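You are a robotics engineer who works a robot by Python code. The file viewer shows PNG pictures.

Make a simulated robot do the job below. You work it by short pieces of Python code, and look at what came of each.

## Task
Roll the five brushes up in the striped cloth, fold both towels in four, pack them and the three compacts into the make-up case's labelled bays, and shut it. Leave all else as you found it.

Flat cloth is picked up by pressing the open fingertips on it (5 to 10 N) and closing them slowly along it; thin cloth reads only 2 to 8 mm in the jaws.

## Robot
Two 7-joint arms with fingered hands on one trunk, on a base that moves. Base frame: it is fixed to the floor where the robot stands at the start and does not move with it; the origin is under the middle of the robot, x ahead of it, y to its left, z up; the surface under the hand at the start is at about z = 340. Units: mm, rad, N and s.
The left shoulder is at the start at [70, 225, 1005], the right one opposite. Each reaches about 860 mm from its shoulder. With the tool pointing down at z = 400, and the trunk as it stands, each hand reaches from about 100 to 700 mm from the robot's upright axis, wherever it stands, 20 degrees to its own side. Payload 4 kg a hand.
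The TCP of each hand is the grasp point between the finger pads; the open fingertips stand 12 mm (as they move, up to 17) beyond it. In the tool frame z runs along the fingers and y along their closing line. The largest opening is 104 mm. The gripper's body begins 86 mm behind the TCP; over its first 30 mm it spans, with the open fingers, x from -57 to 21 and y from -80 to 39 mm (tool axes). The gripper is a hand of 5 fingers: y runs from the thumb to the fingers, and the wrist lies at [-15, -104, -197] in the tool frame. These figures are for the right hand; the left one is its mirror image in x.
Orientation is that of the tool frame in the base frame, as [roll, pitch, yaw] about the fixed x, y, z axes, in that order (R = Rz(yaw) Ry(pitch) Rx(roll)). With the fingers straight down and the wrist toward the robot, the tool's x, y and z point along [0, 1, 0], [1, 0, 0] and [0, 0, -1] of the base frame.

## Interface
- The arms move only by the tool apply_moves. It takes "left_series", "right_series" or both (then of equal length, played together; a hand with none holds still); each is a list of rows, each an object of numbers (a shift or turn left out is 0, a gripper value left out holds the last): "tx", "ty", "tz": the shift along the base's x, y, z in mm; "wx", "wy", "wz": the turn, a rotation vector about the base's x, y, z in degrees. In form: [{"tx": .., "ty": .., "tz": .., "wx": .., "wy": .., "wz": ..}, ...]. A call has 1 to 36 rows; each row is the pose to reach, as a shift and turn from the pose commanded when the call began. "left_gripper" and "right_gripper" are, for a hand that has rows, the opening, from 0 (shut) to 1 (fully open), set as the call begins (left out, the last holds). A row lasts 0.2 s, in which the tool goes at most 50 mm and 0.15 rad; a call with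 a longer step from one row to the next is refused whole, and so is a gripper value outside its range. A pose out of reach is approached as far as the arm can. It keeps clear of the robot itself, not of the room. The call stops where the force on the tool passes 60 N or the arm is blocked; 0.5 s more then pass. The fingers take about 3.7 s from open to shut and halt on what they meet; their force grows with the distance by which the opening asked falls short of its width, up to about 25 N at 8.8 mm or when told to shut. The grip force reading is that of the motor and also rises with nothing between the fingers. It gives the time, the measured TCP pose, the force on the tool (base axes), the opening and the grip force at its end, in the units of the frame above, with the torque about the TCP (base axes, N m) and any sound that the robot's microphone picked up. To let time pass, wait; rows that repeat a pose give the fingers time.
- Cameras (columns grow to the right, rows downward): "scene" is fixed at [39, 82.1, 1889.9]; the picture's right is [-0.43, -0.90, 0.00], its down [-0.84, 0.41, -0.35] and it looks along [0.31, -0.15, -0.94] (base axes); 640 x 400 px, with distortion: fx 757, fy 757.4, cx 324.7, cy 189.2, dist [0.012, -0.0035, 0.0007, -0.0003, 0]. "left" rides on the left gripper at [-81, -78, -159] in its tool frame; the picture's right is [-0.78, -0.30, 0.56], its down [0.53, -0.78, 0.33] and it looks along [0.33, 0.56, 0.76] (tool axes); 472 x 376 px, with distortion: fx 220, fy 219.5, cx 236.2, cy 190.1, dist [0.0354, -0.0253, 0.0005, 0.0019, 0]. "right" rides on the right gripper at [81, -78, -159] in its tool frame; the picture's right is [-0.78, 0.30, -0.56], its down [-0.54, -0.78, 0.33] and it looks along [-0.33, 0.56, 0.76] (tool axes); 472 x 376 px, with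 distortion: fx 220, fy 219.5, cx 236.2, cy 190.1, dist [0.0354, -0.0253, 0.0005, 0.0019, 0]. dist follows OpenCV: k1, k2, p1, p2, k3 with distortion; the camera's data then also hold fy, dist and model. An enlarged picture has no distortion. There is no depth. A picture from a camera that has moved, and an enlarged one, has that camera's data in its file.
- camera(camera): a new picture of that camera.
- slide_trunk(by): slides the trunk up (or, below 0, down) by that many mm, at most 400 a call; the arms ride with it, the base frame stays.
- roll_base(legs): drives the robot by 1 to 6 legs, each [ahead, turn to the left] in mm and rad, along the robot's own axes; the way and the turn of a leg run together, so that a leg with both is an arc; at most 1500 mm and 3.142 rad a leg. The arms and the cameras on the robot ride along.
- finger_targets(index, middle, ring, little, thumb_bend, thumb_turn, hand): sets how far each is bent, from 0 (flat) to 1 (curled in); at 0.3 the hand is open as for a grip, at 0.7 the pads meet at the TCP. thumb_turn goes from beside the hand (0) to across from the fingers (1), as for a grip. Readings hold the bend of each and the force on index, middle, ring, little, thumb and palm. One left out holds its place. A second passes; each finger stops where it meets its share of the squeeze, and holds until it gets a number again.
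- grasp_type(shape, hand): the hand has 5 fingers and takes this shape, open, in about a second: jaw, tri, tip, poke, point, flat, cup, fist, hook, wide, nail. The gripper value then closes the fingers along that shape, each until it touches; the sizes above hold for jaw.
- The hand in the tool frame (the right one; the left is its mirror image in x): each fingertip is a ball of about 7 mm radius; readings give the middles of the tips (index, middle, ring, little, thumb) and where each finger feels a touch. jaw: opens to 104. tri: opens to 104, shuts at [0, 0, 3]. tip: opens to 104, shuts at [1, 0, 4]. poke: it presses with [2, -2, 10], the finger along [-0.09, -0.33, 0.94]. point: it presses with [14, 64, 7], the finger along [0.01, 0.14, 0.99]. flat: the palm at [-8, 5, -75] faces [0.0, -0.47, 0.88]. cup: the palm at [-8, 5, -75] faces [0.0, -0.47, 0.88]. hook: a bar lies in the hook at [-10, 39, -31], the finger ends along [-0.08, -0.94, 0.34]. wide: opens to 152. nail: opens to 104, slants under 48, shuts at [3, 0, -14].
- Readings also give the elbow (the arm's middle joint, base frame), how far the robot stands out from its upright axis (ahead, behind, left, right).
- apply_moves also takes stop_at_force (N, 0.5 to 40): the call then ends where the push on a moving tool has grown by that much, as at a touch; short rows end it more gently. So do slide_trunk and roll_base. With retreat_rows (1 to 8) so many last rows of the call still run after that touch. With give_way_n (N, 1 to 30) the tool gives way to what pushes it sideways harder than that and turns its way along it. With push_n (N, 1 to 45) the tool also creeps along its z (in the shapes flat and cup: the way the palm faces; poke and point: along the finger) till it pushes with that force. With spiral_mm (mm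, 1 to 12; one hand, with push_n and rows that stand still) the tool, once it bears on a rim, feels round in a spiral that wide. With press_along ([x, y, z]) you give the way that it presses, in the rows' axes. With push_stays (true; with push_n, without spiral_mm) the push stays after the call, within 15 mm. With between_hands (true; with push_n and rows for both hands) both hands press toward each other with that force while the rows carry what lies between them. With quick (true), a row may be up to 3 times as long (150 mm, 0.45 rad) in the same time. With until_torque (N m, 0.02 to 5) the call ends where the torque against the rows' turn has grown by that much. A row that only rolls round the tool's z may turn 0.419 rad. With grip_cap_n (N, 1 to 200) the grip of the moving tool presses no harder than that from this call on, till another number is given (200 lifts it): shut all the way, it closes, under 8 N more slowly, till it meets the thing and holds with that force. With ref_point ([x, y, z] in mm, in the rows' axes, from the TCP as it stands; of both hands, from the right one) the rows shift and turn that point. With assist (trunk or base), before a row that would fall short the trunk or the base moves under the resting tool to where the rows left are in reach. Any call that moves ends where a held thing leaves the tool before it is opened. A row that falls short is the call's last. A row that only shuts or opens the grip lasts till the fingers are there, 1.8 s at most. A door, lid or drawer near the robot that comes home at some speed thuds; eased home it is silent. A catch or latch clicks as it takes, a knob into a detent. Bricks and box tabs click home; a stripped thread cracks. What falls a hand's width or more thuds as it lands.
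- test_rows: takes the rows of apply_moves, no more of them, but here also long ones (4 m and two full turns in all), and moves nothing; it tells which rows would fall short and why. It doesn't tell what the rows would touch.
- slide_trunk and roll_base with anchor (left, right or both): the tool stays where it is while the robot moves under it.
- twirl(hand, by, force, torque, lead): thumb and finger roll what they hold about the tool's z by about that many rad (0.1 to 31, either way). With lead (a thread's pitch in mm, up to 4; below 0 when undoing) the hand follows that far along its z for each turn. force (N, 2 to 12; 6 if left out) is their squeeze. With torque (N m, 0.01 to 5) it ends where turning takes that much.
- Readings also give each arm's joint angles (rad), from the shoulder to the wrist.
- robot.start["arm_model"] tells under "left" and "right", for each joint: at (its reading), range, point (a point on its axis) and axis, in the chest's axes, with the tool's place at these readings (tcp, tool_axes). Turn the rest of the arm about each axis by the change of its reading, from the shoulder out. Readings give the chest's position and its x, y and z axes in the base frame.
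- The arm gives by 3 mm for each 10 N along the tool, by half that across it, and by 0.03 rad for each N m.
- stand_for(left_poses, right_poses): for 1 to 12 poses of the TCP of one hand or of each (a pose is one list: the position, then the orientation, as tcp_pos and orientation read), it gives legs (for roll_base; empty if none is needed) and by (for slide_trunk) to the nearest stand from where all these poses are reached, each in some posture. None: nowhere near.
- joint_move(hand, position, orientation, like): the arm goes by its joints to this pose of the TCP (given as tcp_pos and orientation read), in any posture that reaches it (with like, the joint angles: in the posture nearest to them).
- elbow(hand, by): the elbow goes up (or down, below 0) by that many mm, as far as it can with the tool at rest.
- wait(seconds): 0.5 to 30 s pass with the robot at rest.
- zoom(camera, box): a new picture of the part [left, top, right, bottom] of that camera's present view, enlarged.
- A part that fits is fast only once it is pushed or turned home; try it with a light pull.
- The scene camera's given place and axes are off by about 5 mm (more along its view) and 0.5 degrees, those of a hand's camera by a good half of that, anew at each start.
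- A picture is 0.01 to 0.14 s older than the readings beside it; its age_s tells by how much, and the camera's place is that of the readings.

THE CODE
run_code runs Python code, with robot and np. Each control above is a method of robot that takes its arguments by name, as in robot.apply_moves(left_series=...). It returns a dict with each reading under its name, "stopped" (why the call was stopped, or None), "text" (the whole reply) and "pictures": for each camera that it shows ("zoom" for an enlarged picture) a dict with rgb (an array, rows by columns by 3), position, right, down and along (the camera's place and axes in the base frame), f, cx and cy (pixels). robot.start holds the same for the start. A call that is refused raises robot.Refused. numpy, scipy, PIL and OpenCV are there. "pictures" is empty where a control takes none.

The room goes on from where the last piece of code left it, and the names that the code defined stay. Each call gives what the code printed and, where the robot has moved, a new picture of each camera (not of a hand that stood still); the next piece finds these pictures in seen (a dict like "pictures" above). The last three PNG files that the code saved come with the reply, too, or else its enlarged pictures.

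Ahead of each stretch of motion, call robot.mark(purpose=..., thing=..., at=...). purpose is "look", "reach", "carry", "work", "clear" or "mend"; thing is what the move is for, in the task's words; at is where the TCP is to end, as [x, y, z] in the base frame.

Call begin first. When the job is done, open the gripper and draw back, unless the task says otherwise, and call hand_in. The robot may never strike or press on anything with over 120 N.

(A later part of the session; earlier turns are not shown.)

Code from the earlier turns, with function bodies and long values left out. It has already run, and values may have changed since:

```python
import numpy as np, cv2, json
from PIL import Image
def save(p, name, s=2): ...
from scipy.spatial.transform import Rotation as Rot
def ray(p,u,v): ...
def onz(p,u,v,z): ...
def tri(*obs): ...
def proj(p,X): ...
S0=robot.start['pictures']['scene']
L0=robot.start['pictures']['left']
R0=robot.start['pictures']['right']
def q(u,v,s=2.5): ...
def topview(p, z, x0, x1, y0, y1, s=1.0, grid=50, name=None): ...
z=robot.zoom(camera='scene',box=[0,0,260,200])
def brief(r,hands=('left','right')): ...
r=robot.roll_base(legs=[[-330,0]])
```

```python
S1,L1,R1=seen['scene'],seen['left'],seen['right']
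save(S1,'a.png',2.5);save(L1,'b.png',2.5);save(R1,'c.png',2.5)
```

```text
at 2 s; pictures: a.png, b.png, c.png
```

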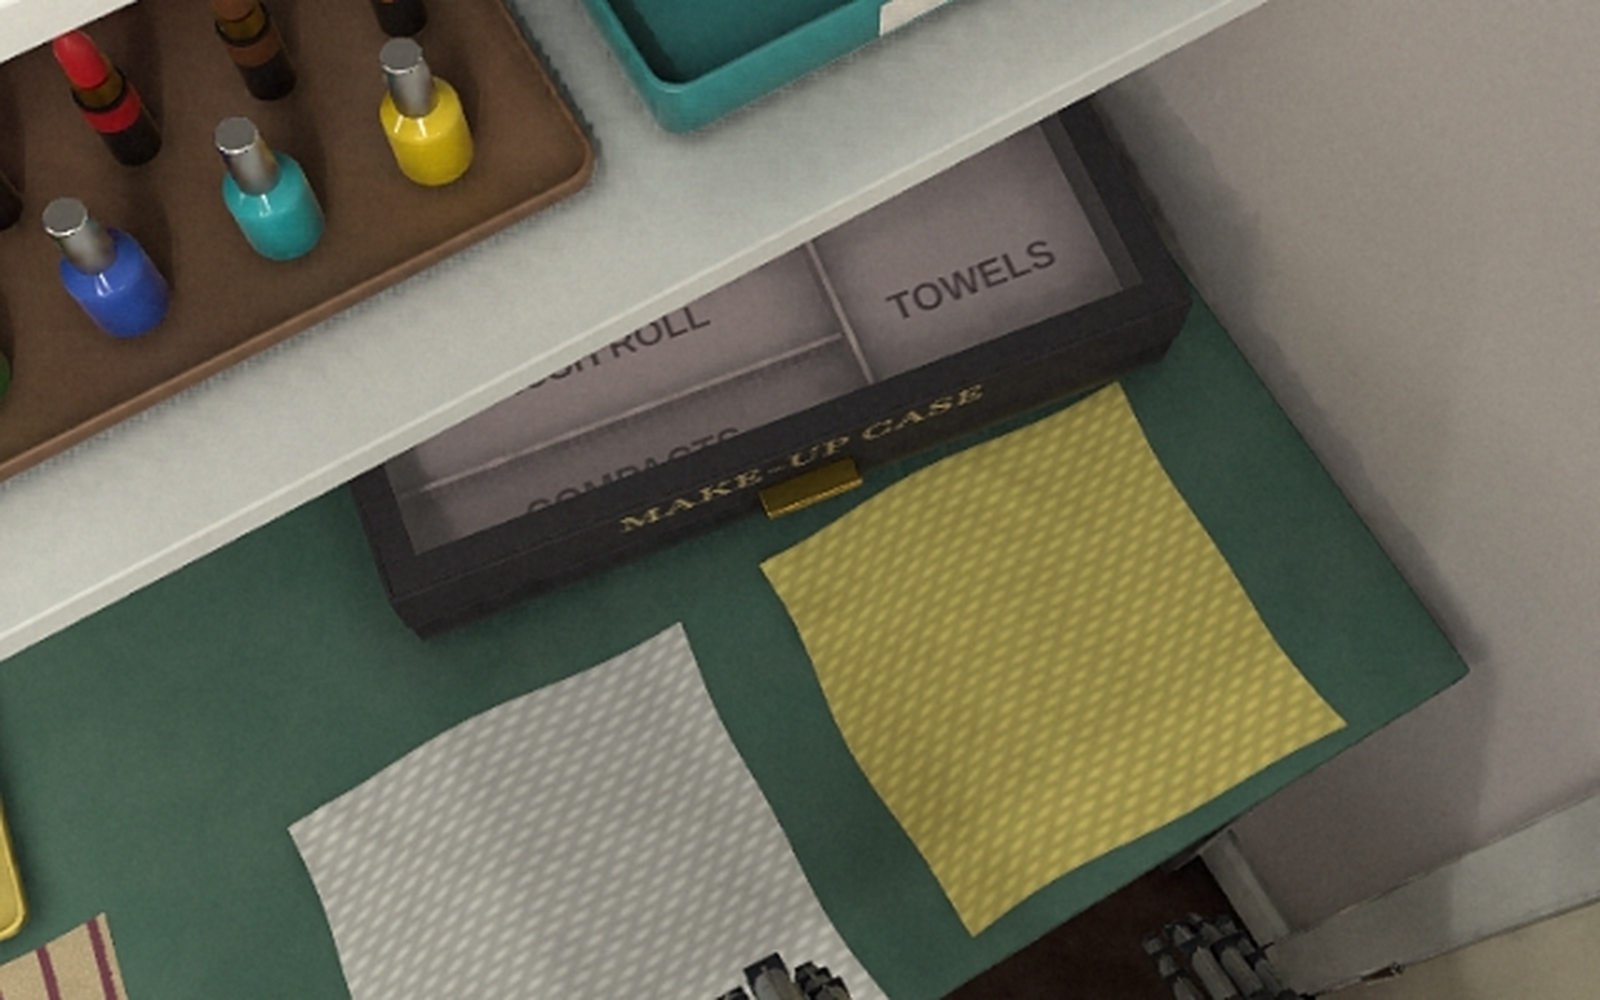

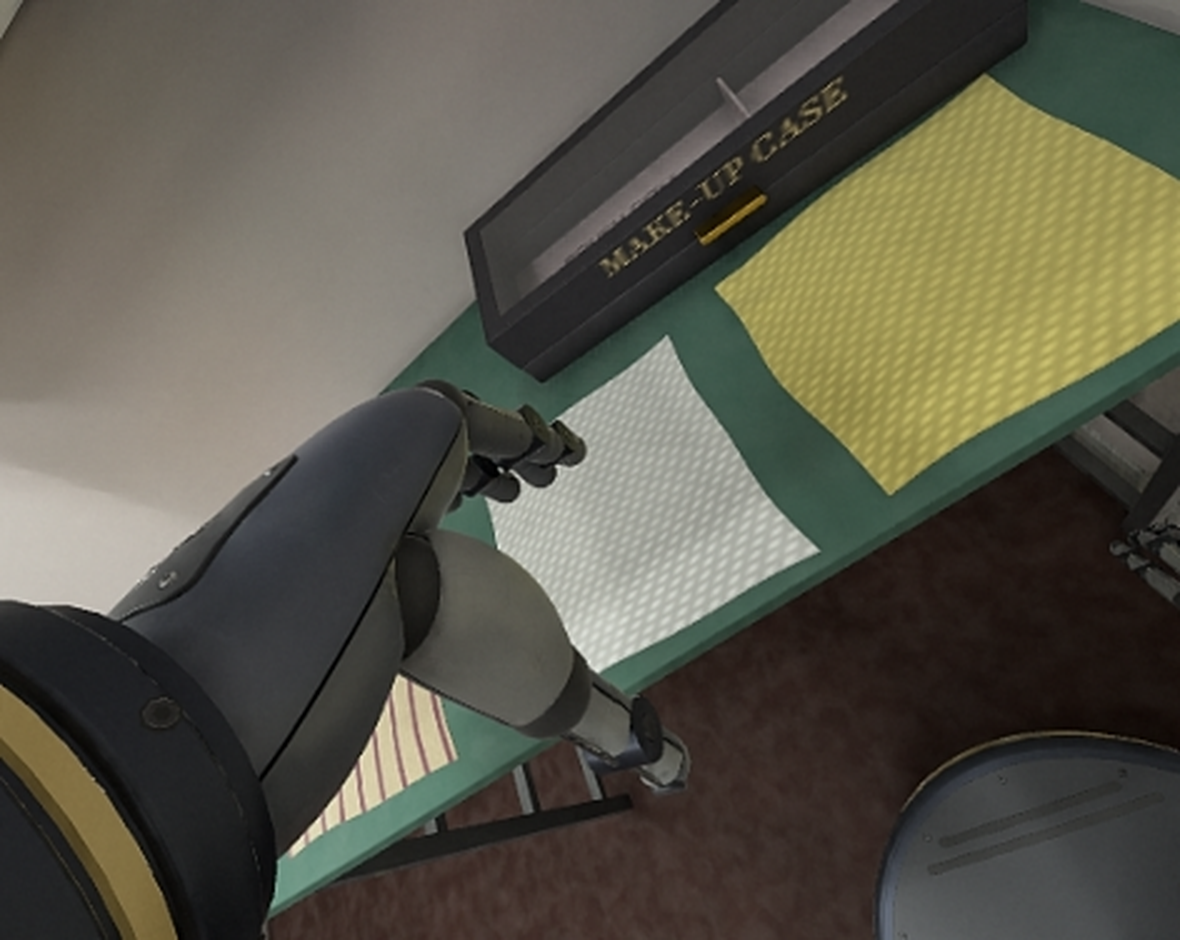

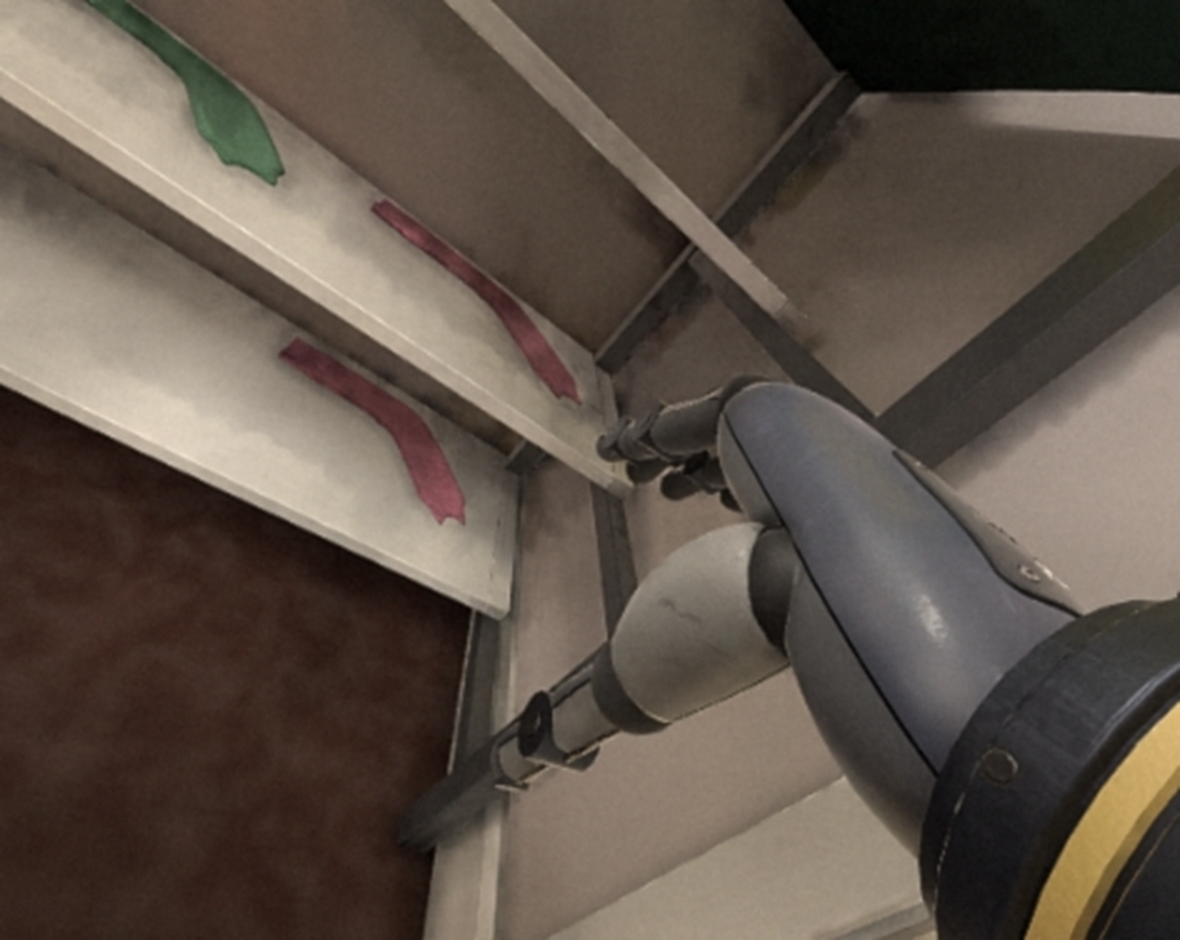

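```python
for n,obs in [('yel FL',[(S1,762,566),(L1,716,289),(L0,930,600)]),('yel FR',[(S1,1117,382),(L1,987,75)]),('yel NL',[(S1,974,937),(L1,890,495)]),
  ('wh FR',[(S1,682,623),(L1,668,335),(L0,850,660)]),
  ('tab L',[(S1,770,517),(L1,703,243),(L0,930,558)]),('tab R',[(S1,861,483),(L1,766,201),(L0,1047,510)]),
  ('case FL bottom',[(S1,422,638),(L1,541,381),(L0,632,668)]),('case FL top',[(S1,392,599),(L1,488,343)]),
  ('case FR bottom',[(S1,1166,358),(L1,1027,40)]),
  ('glass FL',[(S1,417,554),(L1,501,316),(L0,590,616)]),
  ('div back top',[(L1,718,78),(L0,900,256)]),
  ('case BL top',[(L1,465,232),(L0,530,432)]),
  ]:
    print(n,tri(*[(p,*q(u,v)) for p,u,v in obs]))
print('wall/floor',onz(S1,*q(1200,858),0),onz(S1,*q(1265,950),0),onz(R1,*q(430,860),0),onz(R1,*q(424,935),0))
print('table front',onz(S1,*q(950,995),812),onz(S1,*q(1467,670),812),onz(L1,*q(275,905),812),onz(L1,*q(800,572),812),onz(L1,*q(1178,347),812))
print('left leg',onz(L1,*q(632,802),0))
print('base front',onz(L1,*q(1050,735),250),onz(L1,*q(878,900),250))
topview(S1,812,-50,750,-550,800,1.1,name='t1.png');
topview(L1,812,-50,750,-550,800,1.1,name='t2.png');
z=robot.zoom(camera='left',box=[0,0,120,96]); save(z['pictures']['zoom'],'z1.png',1.5)
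```

```text
yel FL (array([361.8, -39.1, 799.1]), [1.9, 1.3, 0.9])
yel FR (array([ 377.9, -292.9,  793.2]), [1.1, 1.1])
yel NL (array([113.5, -54.5, 796.8]), [0.6, 0.6])
wh FR (array([349.2,  19.2, 801.3]), [2.2, 1.1, 1.2])
tab L (array([374. , -50.9, 841.9]), [2.2, 1.5, 1.1])
tab R (array([ 371.3, -109.5,  837.5]), [1.9, 1.6, 1.2])
case FL bottom (array([405.5, 162.3, 804. ]), [3.7, 1.9, 2.8])
case FL top (array([409.5, 163.4, 881.3]), [2.1, 2.1])
case FR bottom (array([ 378.1, -326. ,  797.5]), [2.4, 2.4])
glass FL (array([425.5, 140.6, 884. ]), [2.6, 0.9, 1.9])
div back top (array([ 564.1, -150.8,  831.8]), [0.5, 0.5])
case BL top (array([601.3, 151.7, 877.1]), [4.4, 4.4])
wall/floor [ 138.8 -391.8    0. ] [  34.4 -404.5    0. ] [ 130.7 -389.1    0. ] [  75.9 -398.8    0. ]
table front [ 90.7 -26.9 812. ] [ 122.9 -383.   812. ] [ 34.1 619.2 812. ] [ 89.9  20.  812. ] [ 106.2 -213.9  812. ]
left leg [ 59.3 677.    0. ]
base front [-56.8 -70.5 250. ] [-163.7  215.1  250. ]
at 2 s; pictures: t1.png, t2.png, z1.png
```

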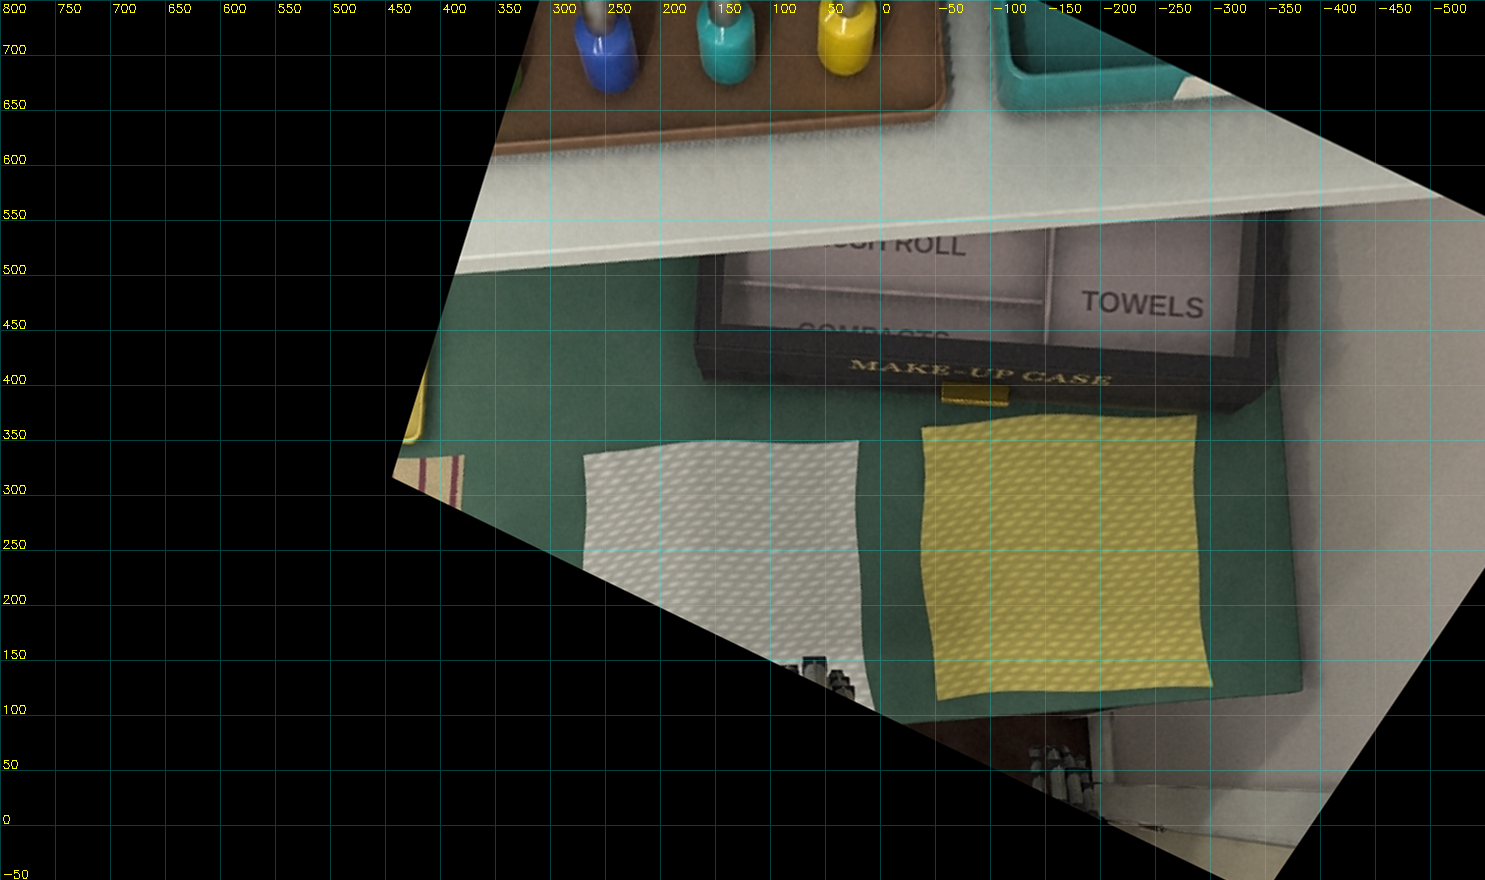

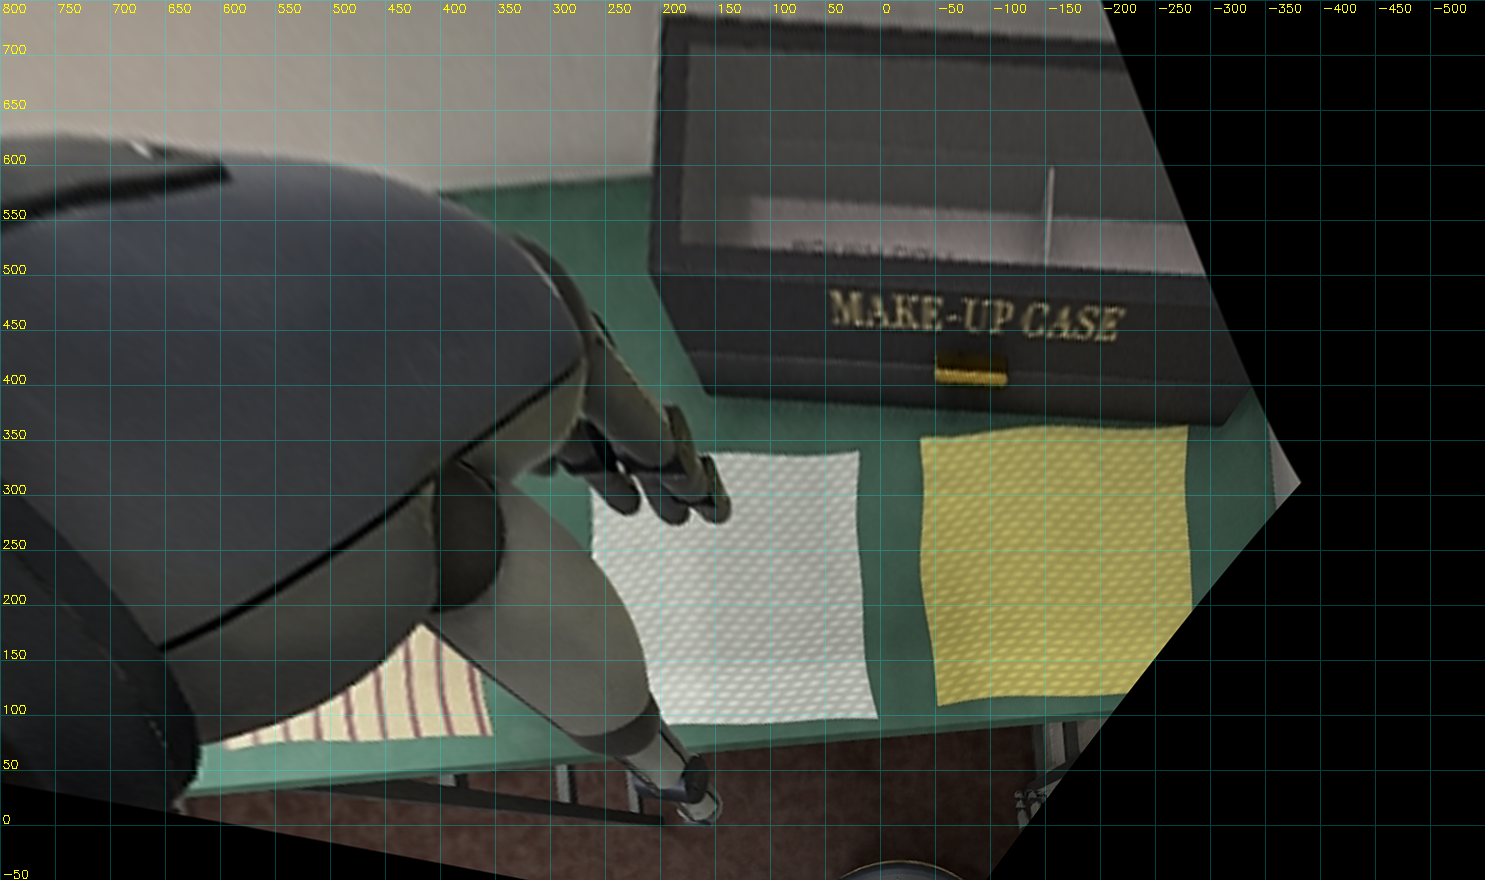

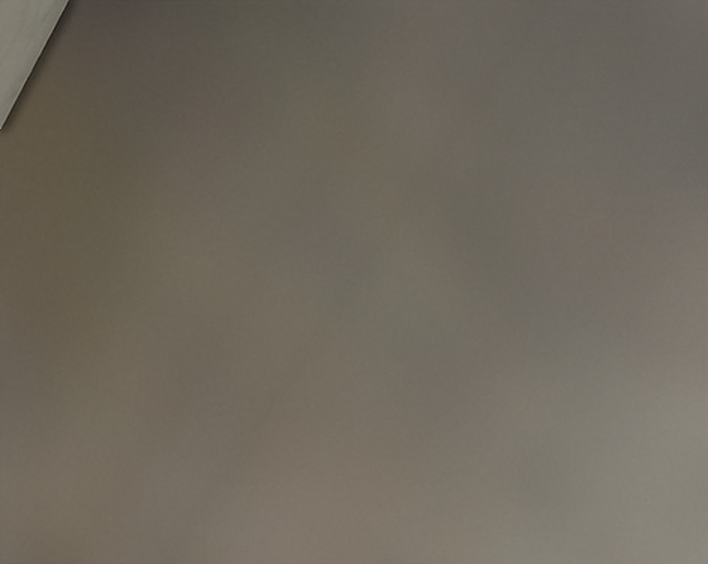

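```python
Z=z['pictures']['zoom']
b1=onz(L0,*q(1080,44),799);b2=onz(L0,*q(476,535),799);b3=onz(L1,*q(385,392),799);b4=onz(L1,*q(474,301),799)
print(b1,b2,b3,b4)
d=(b2-b1)/np.linalg.norm(b2-b1); n=np.array([d[1],-d[0],0]); print('heading',np.arctan2(n[1],n[0]))
for u,v in [(0,130),(68,0)]:
    o,dd=ray(Z,*q(u,v,1.5)); t=((b1-o)@n)/(dd@n); print('shelf/wall',o+t*dd)
for zz in (1250,1300,1350):
    print(zz,onz(S1,*q(5,657),zz),onz(S1,*q(1262,2),zz),onz(S1,*q(700,332),zz))
print(robot.stand_for(left_poses=[[450,650,830,3.14,0,1.57],[100,400,810,3.14,0,1.57]],right_poses=[[480,-240,830,3.14,0,1.57],[130,-280,810,3.14,0,1.57]]))
```

```text
[ 655.5 -340.7  799. ] [602.  290.3 799. ] [588.7 404.5 799. ] [611.  219.8 799. ]
heading 0.084605756244091
shelf/wall [ 600.8  305.  1249.3]
shelf/wall [ 605.4  250.9 1249.2]
1250 [ 313.6  261.  1250. ] [ 355.1 -268.5 1250. ] [ 321.4   -7.8 1250. ]
1300 [ 292.1  247.  1300. ] [ 330.4 -241.1 1300. ] [ 299.3   -0.8 1300. ]
1350 [ 270.7  233.  1350. ] [ 305.7 -213.7 1350. ] [ 277.2    6.3 1350. ]
{'stopped': None, 'text': 'legs: [[0.0, 0.464], [335.4, 0.0], [0.0, -0.464]]\nby: 300.0', 'legs': [[0.0, 0.464], [335.4, 0.0], [0.0, -0.464]], 'by': 300.0, 'pictures': {}}
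at 2 s; pictures: scene
```

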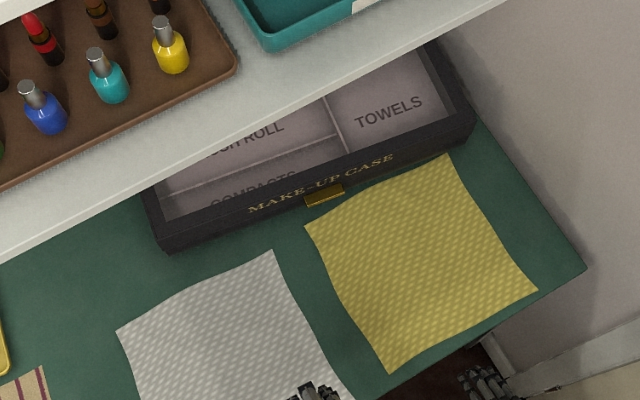

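```python
AM=robot.start['arm_model']
def fk(h,qj,chest_p,chest_R):
    m=AM[h];R=np.eye(3);t=np.zeros(3);pts=[]
    for i in range(7):
        p=np.array(m['point'][i]);a=np.array(m['axis'][i]);a=a/np.linalg.norm(a)
        pts.append(R@p+t)
        Ri=Rot.from_rotvec(a*(qj[i]-m['at'][i])).as_matrix()
        t=t+R@(p-Ri@p);R=R@Ri
    tcp=R@np.array(m['tcp'])+t;Rt=R@np.array(m['tool_axes']).T
    return chest_R@tcp+chest_p, chest_R@Rt, [chest_R@p+chest_p for p in pts]
def chest(r): return np.array(r['chest position']),np.array(r['chest axes']).T
def Rof(o): return Rot.from_euler('xyz',o).as_matrix()
def eul(R): return Rot.from_matrix(R).as_euler('xyz')
RD=np.array([[0,1,0],[1,0,0],[0,0,-1]],float).T
def Rz(a): return Rot.from_euler('z',a,degrees=True).as_matrix()
def Ry(a): return Rot.from_euler('y',a,degrees=True).as_matrix()
def Rx(a): return Rot.from_euler('x',a,degrees=True).as_matrix()
def down(yaw=0,pitch=0,roll=0):
    # yaw: heading of thumb->fingers line; pitch>0: fingers point forward (away along heading); roll about heading
    return Rz(yaw)@Rx(roll)@Ry(-pitch)@RD
ST={'r':r}
CMD={}
def sync(hands=('left','right')):
    for h in hands: CMD[h]=(np.array(ST['r'][h+'_tcp_pos'],float),Rof(ST['r'][h+'_orientation']))
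def upd(r,resync=False):
    ST['r']=r
    if resync: sync()
    return r
sync()
for h in ('left','right'):
    p,Rt,pts=fk(h,r[h+'_joint angles'],*chest(r)); print(h,p,r[h+'_tcp_pos'],pts[3],r[h+'_elbow'])
robot.mark(purpose='reach',thing='striped cloth and brushes (trunk to working height)',at=[18,-223,689])
r=upd(robot.slide_trunk(by=250),True); brief(r)
```

```text
left [  51.7   51.1 1035.7] [52.0, 51.0, 1035.7] [   1.8  363.9 1167.5] [3.0, 364.0, 1167.0]
right [  19.2 -223.7  440. ] [18.3, -223.1, 439.3] [-420.4 -297.3  733.5] [-420.0, -297.0, 734.0]
t 5.9 stopped: None | base [-314.3, -0.9, 0.011] chest [-316.7, -1.3, 1254.8]
  left pos [53.0, 51.1, 1284.8] ori [-3.14, 0.002, 1.583] F [0.7, -1.8, 0.0] w 103.6 gf 0.0 elbow [3.0, 364.0, 1417.0]
  right pos [18.5, -223.2, 688.9] ori [2.642, 0.0, 1.581] F [-0.7, -0.4, 0.5] w 103.6 gf 0.0 elbow [-420.0, -298.0, 984.0]
at 6 s; pictures: scene, right, left
```

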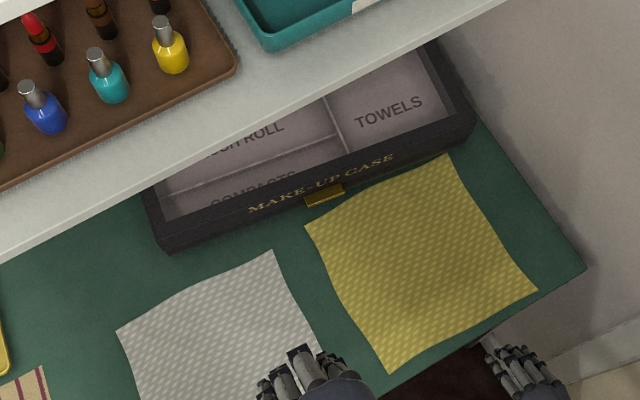

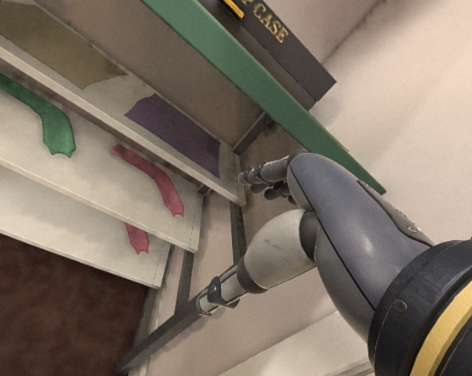

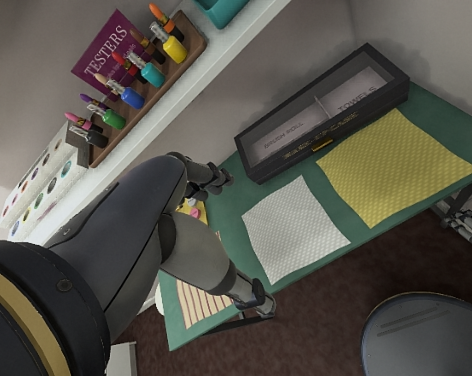

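```python
S2,L2,R2=seen['scene'],seen['left'],seen['right']
z=robot.zoom(camera='left',box=[90,170,290,376]); Z=z['pictures']['zoom']; save(Z,'z1.png',2)
topview(L2,799,-250,750,-500,1200,0.9,name='t2.png');
z=robot.zoom(camera='right',box=[180,0,360,140]); ZR=z['pictures']['zoom']; save(ZR,'z2.png',2)
print(onz(L2,170,350,799))
```

```text
[ 31.8 702.4 799. ]
at 6 s; pictures: z1.png, t2.png, z2.png
```

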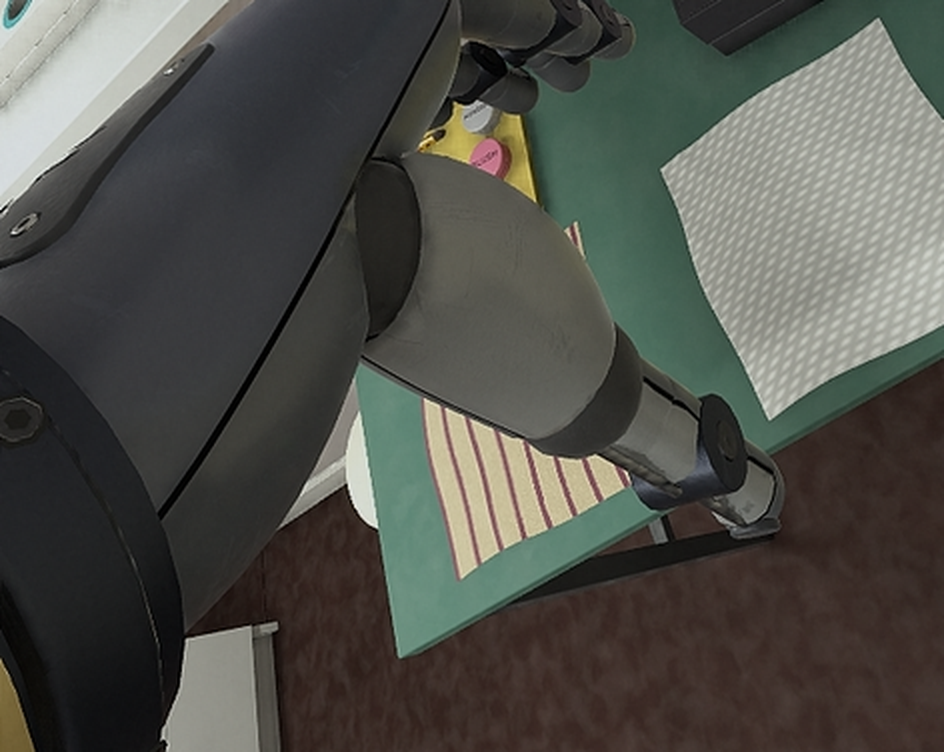

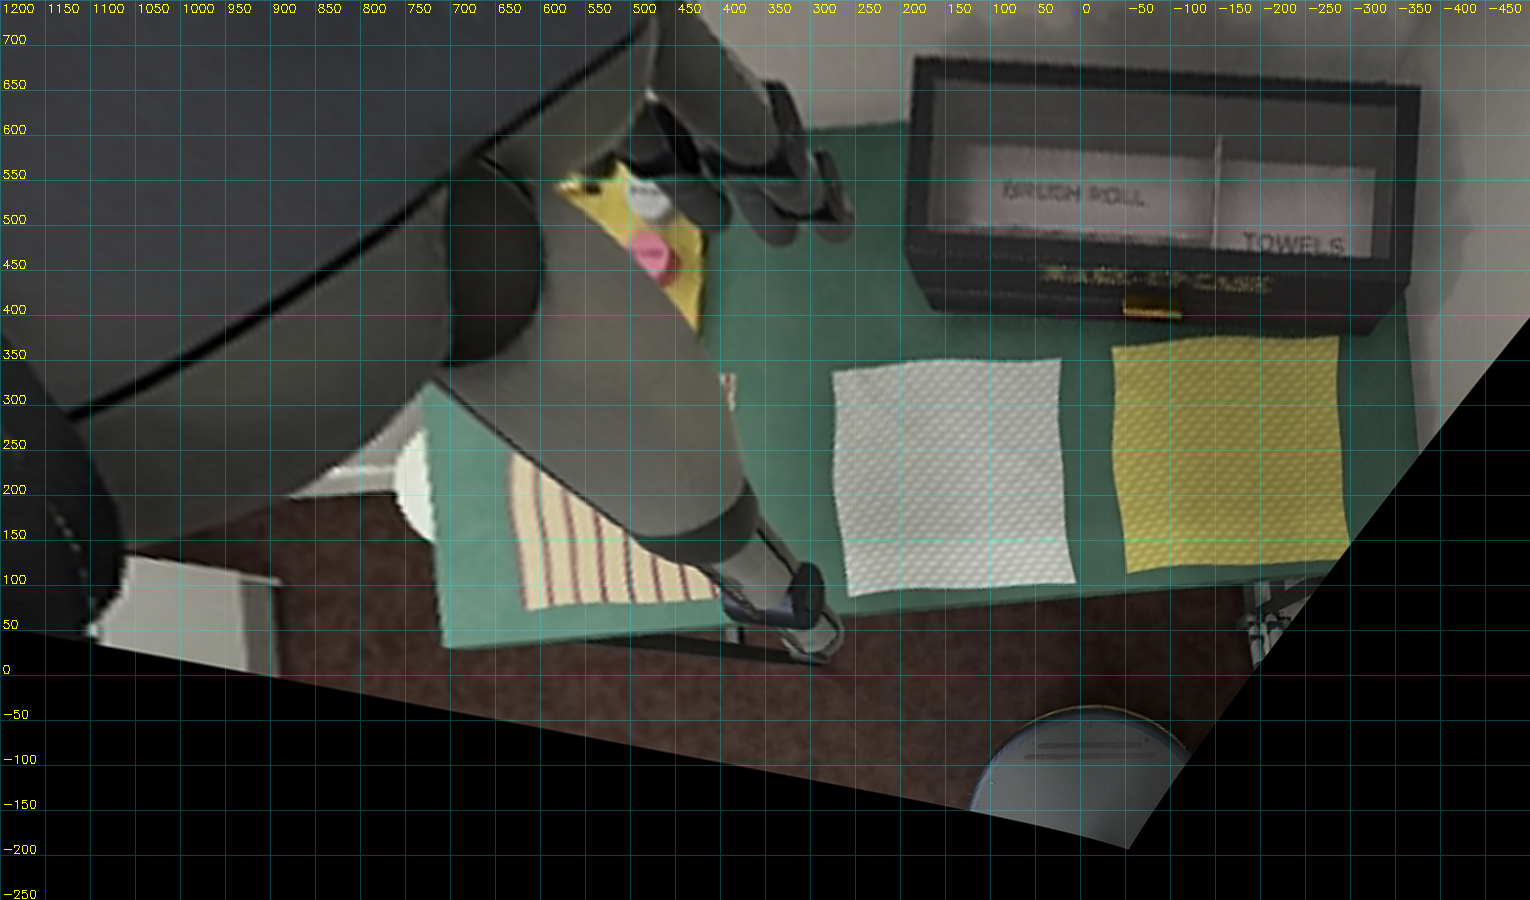

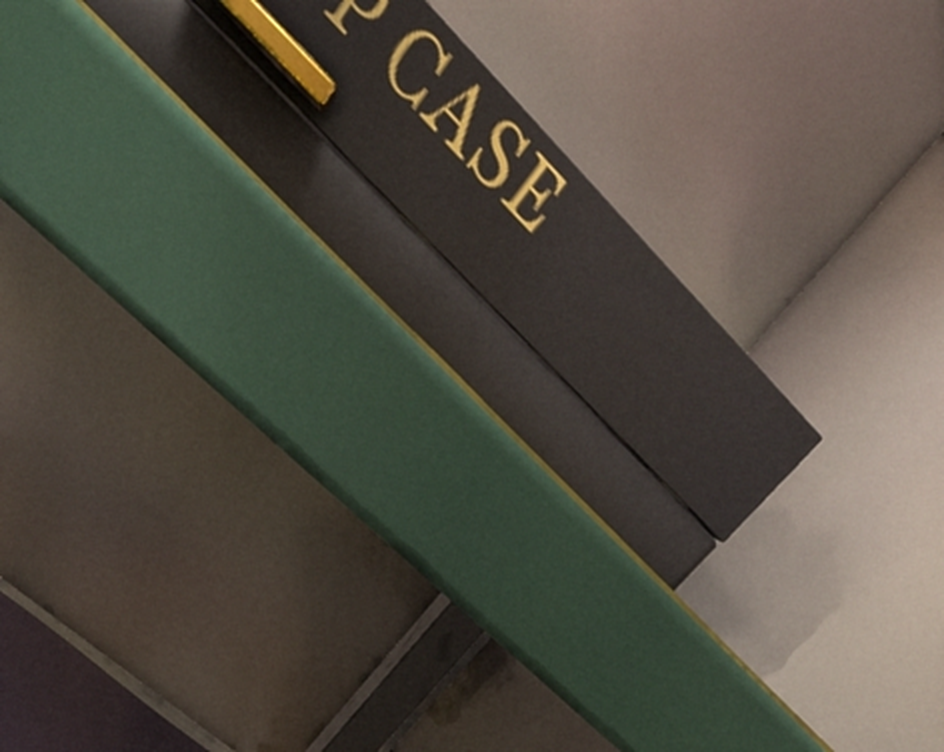

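```python
from scipy.interpolate import PchipInterpolator
def mkrows(paths,v=38,w=0.12,nmin=1,ease=True,hold=0,start=None):
    """paths: hand -> list of (pos,R or None); equal waypoint counts"""
    hs=list(paths); K=len(paths[hs[0]]); P={};W={}
    for h in hs:
        p0,R0=(start or CMD)[h]; ps=[np.zeros(3)];ws=[np.zeros(3)];Rl=R0
        for p,R in paths[h]:
            R=Rl if R is None else R; Rl=R
            ps.append(np.array(p,float)-p0); ws.append(Rot.from_matrix(R@R0.T).as_rotvec())
        P[h]=np.array(ps);W[h]=np.array(ws)
    s=[0]
    for k in range(K):
        c=max(max(np.linalg.norm(P[h][k+1]-P[h][k])/v,(Rot.from_rotvec(W[h][k+1])*Rot.from_rotvec(W[h][k]).inv()).magnitude()/w) for h in hs)
        s.append(s[-1]+max(c,0.3))
    s=np.array(s); n=max(nmin,int(np.ceil(s[-1]+(1.5 if ease and s[-1]>2 else 0))))
    while True:
        wt=np.ones(n)
        if ease and n>=4: wt[0]=.55;wt[-1]=.35;wt[-2]=.75
        ts=np.cumsum(wt)/wt.sum()*s[-1]; out={};ok=True
        for h in hs:
            pp=PchipInterpolator(s,P[h])(ts);ww=PchipInterpolator(s,W[h])(ts)
            dp=np.linalg.norm(np.diff(np.vstack([np.zeros(3),pp]),axis=0),axis=1)
            rr=Rot.from_rotvec(np.vstack([np.zeros(3),ww])); dw=(rr[1:]*rr[:-1].inv()).magnitude()
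            if dp.max()>49 or dw.max()>.147: ok=False
            rows=[dict(tx=float(a[0]),ty=float(a[1]),tz=float(a[2]),wx=float(np.degrees(b[0])),wy=float(np.degrees(b[1])),wz=float(np.degrees(b[2]))) for a,b in zip(pp,ww)]
            out[h+'_series']=rows+[rows[-1]]*hold
        if ok: return out
        n+=1
def endpose(h,row):
    p0,R0=CMD[h]
    return p0+np.array([row.get('tx',0),row.get('ty',0),row.get('tz',0)]), Rot.from_rotvec([row.get('wx',0),row.get('wy',0),row.get('wz',0)],degrees=True).as_matrix()@R0
def test(left=None,right=None,**kw):
    paths={h:p for h,p in (('left',left),('right',right)) if p}
    rows=mkrows(paths,**kw); n=len(list(rows.values())[0])
    if n>36:
        idx=np.linspace(0,n-1,36).round().astype(int); rows={k:[v[i] for i in idx] for k,v in rows.items()}
    t=robot.test_rows(**rows); print(n,'rows:',t['text']); return t
def go(left=None,right=None,lg=None,rg=None,v=38,w=0.12,nmin=1,ease=True,hold=0,quiet=False,**kw):
    paths={h:p for h,p in (('left',left),('right',right)) if p}
    rows=mkrows(paths,v=v,w=w,nmin=nmin,ease=ease,hold=hold)
    if lg is not None: kw['left_gripper']=float(lg)
    if rg is not None: kw['right_gripper']=float(rg)
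    r=robot.apply_moves(**rows,**kw); upd(r)
    for h in paths:
        e=endpose(h,rows[h+'_series'][-1]); m=np.array(r[h+'_tcp_pos'])
        if r['stopped'] or 'push_n' in kw or 'give_way_n' in kw or np.linalg.norm(m-e[0])>6: sync([h])
        else: CMD[h]=e
    if not quiet: brief(r,list(paths))
    return r
pl=[([20,130,1180],down(-10)),([10,230,1020],down(-15))]
pr=[([-45,-215,850],down(5,15)),([0,-190,1020],down(10))]
test(left=pl,right=pr)
```

```text
12 rows: left hand would fall short: row 5, 6, 7, 8, 9, 10, 11, 12 (row 5: joint 4 at its end (1 is at the shoulder); short by 9.0 mm and 0.017 rad; the last pose is in reach with the trunk moved by 150.0 mm; with assist the robot looks for a place from which the rows are in reach)
right hand would fall short: row 6, 7, 8, 9, 10, 11, 12 (row 6: joint 4 at its end (1 is at the shoulder); short by 6.0 mm and 0.017 rad; the last pose is in reach with the trunk moved by 150.0 mm; with assist the robot looks for a place from which the rows are in reach)
left fingertips at the last pose, as now bent (base frame): [[64.0, 209.0, 1018.0], [69.0, 225.0, 1017.0], [75.0, 241.0, 1021.0], [76.0, 257.0, 1040.0], [-47.0, 245.0, 1019.0]]
right fingertips at the last pose, as now bent (base frame): [[56.0, -174.0, 1017.0], [60.0, -190.0, 1016.0], [63.0, -207.0, 1020.0], [64.0, -222.0, 1039.0], [-58.0, -200.0, 1018.0]]
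at 6 s; pictures: scene
```

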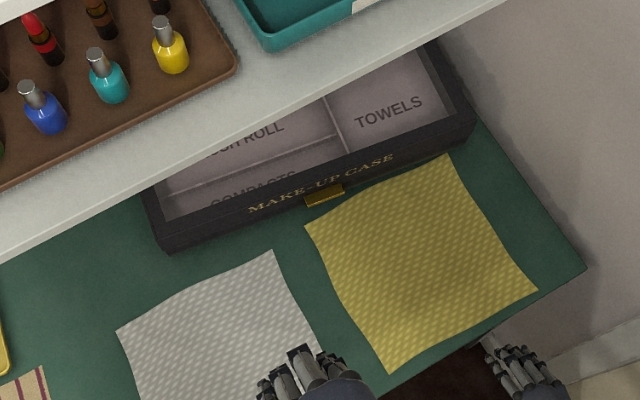

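```python
for j4 in (0.035,0.3,0.6,1.0,1.5,2.0,2.3,2.513):
    qq=list(AM['right']['at']);qq[3]=j4
    p,Rt,pts=fk('right',qq,np.zeros(3),np.eye(3)); print(j4,round(np.linalg.norm(pts[5]-pts[1]),1), Rt.T@(pts[5]-p))
pl=[([75,130,1150],down(-8,15)),([70,230,970],down(-10,15))]
pr=[([-35,-215,800],down(3,28)),([60,-190,970],down(10,15))]
pl=[([75,130,1170],down(-5,10)),([80,190,1060],down(-8,15)),([70,230,970],down(-10,15))]
pr=[([-30,-220,770],down(3,28)),([-20,-210,880],down(6,25)),([60,-190,970],down(10,15))]
test(left=pl,right=pr)
```

```text
0.035 640.6 [ -15.  -104.5 -197.3]
0.3 638.8 [ -15.  -104.5 -197.3]
0.6 623.2 [ -15.  -104.5 -197.3]
1.0 580.9 [ -15.  -104.5 -197.3]
1.5 495.7 [ -15.  -104.5 -197.3]
2.0 379.9 [ -15.  -104.5 -197.3]
2.3 298.5 [ -15.  -104.5 -197.3]
2.513 236.7 [ -15.  -104.5 -197.3]
12 rows: left hand would fall short: row 4, 5, 6, 7, 8, 9, 10, 11, 12 (row 4: joint 4 at its end (1 is at the shoulder); short by 11.0 mm and 0.017 rad; the last pose is in reach with the trunk moved by 50.0 mm; with assist the robot looks for a place from which the rows are in reach)
right hand would fall short: row 9, 10, 11, 12 (row 9: joint 4 at its end (1 is at the shoulder); short by 32.0 mm and 0.035 rad; the last pose is in reach with the trunk moved by 100.0 mm; with assist the robot looks for a place from which the rows are in reach)
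left fingertips at the last pose, as now bent (base frame): [[124.0, 214.0, 983.0], [129.0, 231.0, 982.0], [131.0, 247.0, 986.0], [126.0, 264.0, 1004.0], [14.0, 240.0, 954.0]]
right fingertips at the last pose, as now bent (base frame): [[115.0, -174.0, 982.0], [119.0, -191.0, 982.0], [121.0, -208.0, 986.0], [117.0, -224.0, 1003.0], [4.0, -200.0, 953.0]]
at 6 s; pictures: scene
```

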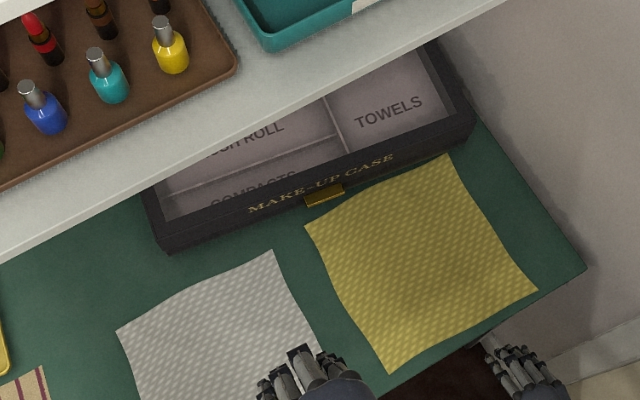

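```python
robot.mark(purpose='reach',thing='striped cloth and brushes (hands above the table)',at=[70,-190,950])
r=upd(robot.slide_trunk(by=75),True)
pl=[([105,90,1200],down(-3)),([115,160,1060],down(-5)),([80,230,950],down(-5))]
pr=[([-5,-220,815],down(3,22)),([10,-210,890],down(6,10)),([70,-190,950],down(10,0))]
t=test(left=pl,right=pr)
if 'short' not in t['text']:
    r=go(left=pl,right=pr); print(r['left_joint angles'],r['right_joint angles'])
```

```text
14 rows: every row is in reach
left fingertips at the last pose, as now bent (base frame): [[137.0, 219.0, 948.0], [139.0, 236.0, 947.0], [142.0, 253.0, 951.0], [140.0, 268.0, 970.0], [21.0, 235.0, 949.0]]
right fingertips at the last pose, as now bent (base frame): [[125.0, -174.0, 948.0], [129.0, -190.0, 947.0], [132.0, -207.0, 951.0], [133.0, -222.0, 970.0], [11.0, -200.0, 949.0]]
t 12.2 stopped: None | base [-314.3, -0.9, 0.01] chest [-316.9, -1.3, 1329.6]
  left pos [78.9, 230.0, 951.2] ori [3.14, 0.002, 1.485] F [0.3, -2.8, 0.5] w 103.6 gf 0.0 elbow [-116.0, 522.0, 1276.0]
  right pos [69.2, -190.2, 950.7] ori [3.142, 0.002, 1.745] F [-1.5, -1.1, -0.1] w 103.6 gf 0.0 elbow [-296.0, -317.0, 1016.0]
[1.244, 1.169, -1.967, 2.328, 0.253, -1.049, 1.534] [-0.229, 0.288, -0.148, 2.363, 0.164, -1.435, 0.162]
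at 12 s; pictures: scene, right, left
```

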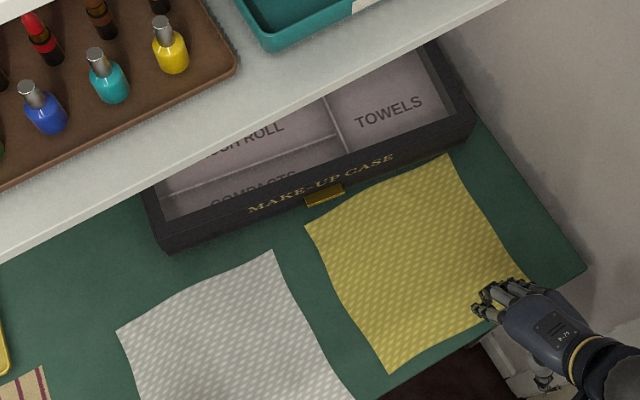

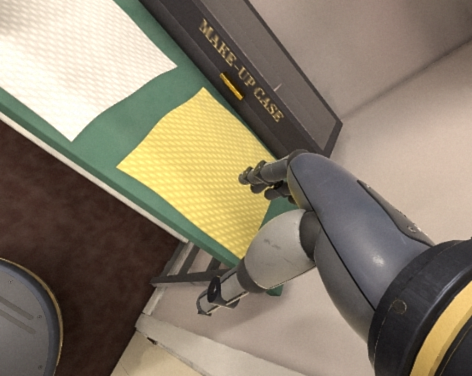

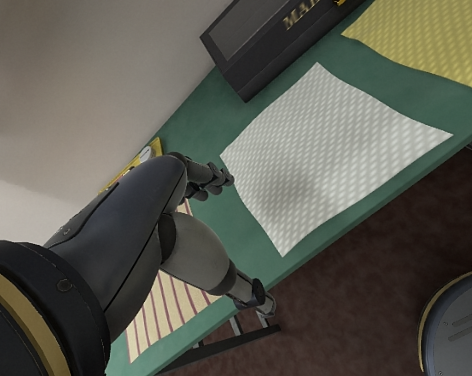

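```python
S3,L3,R3=seen['scene'],seen['left'],seen['right']
robot.mark(purpose='reach',thing='brushes (stand at the middle of the table)',at=[0,610,950])
r=upd(robot.roll_base(legs=[[0,0.76],[262,0]]),True); brief(r)
```

```text
t 16.2 stopped: None | base [-129.3, 177.0, 0.77] chest [-132.7, 177.4, 1329.6]
  left pos [-4.5, 618.8, 952.1] ori [3.136, 0.002, 2.244] F [3.8, -0.8, -1.5] w 103.6 gf 0.1 elbow [-346.0, 697.0, 1276.0]
  right pos [277.2, 307.5, 951.9] ori [3.138, 0.002, 2.506] F [1.2, 0.7, 1.4] w 103.6 gf 0.0 elbow [101.0, -35.0, 1016.0]
at 16 s; pictures: scene, right, left
```

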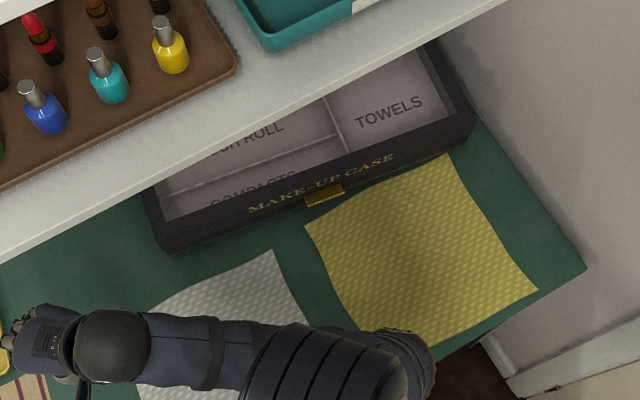

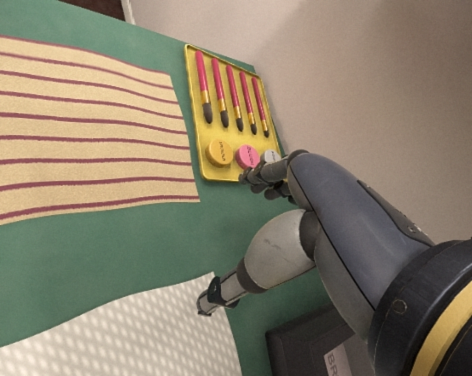

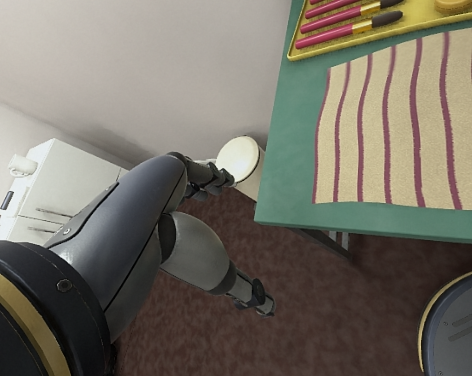

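```python
S4,L4,R4=seen['scene'],seen['left'],seen['right']
ZR4=robot.zoom(camera='right',box=[150,35,330,185])['pictures']['zoom']; save(ZR4,'z1.png',2.5)
ZL4=robot.zoom(camera='left',box=[280,0,430,80])['pictures']['zoom']; save(ZL4,'z2.png',2.5)
a=topview(R4,800,0,650,280,780,1.4); b=topview(L4,800,0,650,280,780,1.4)
Image.fromarray(np.hstack([a,b])).save('t1.png')
```

```text
at 16 s; pictures: z1.png, z2.png, t1.png
```

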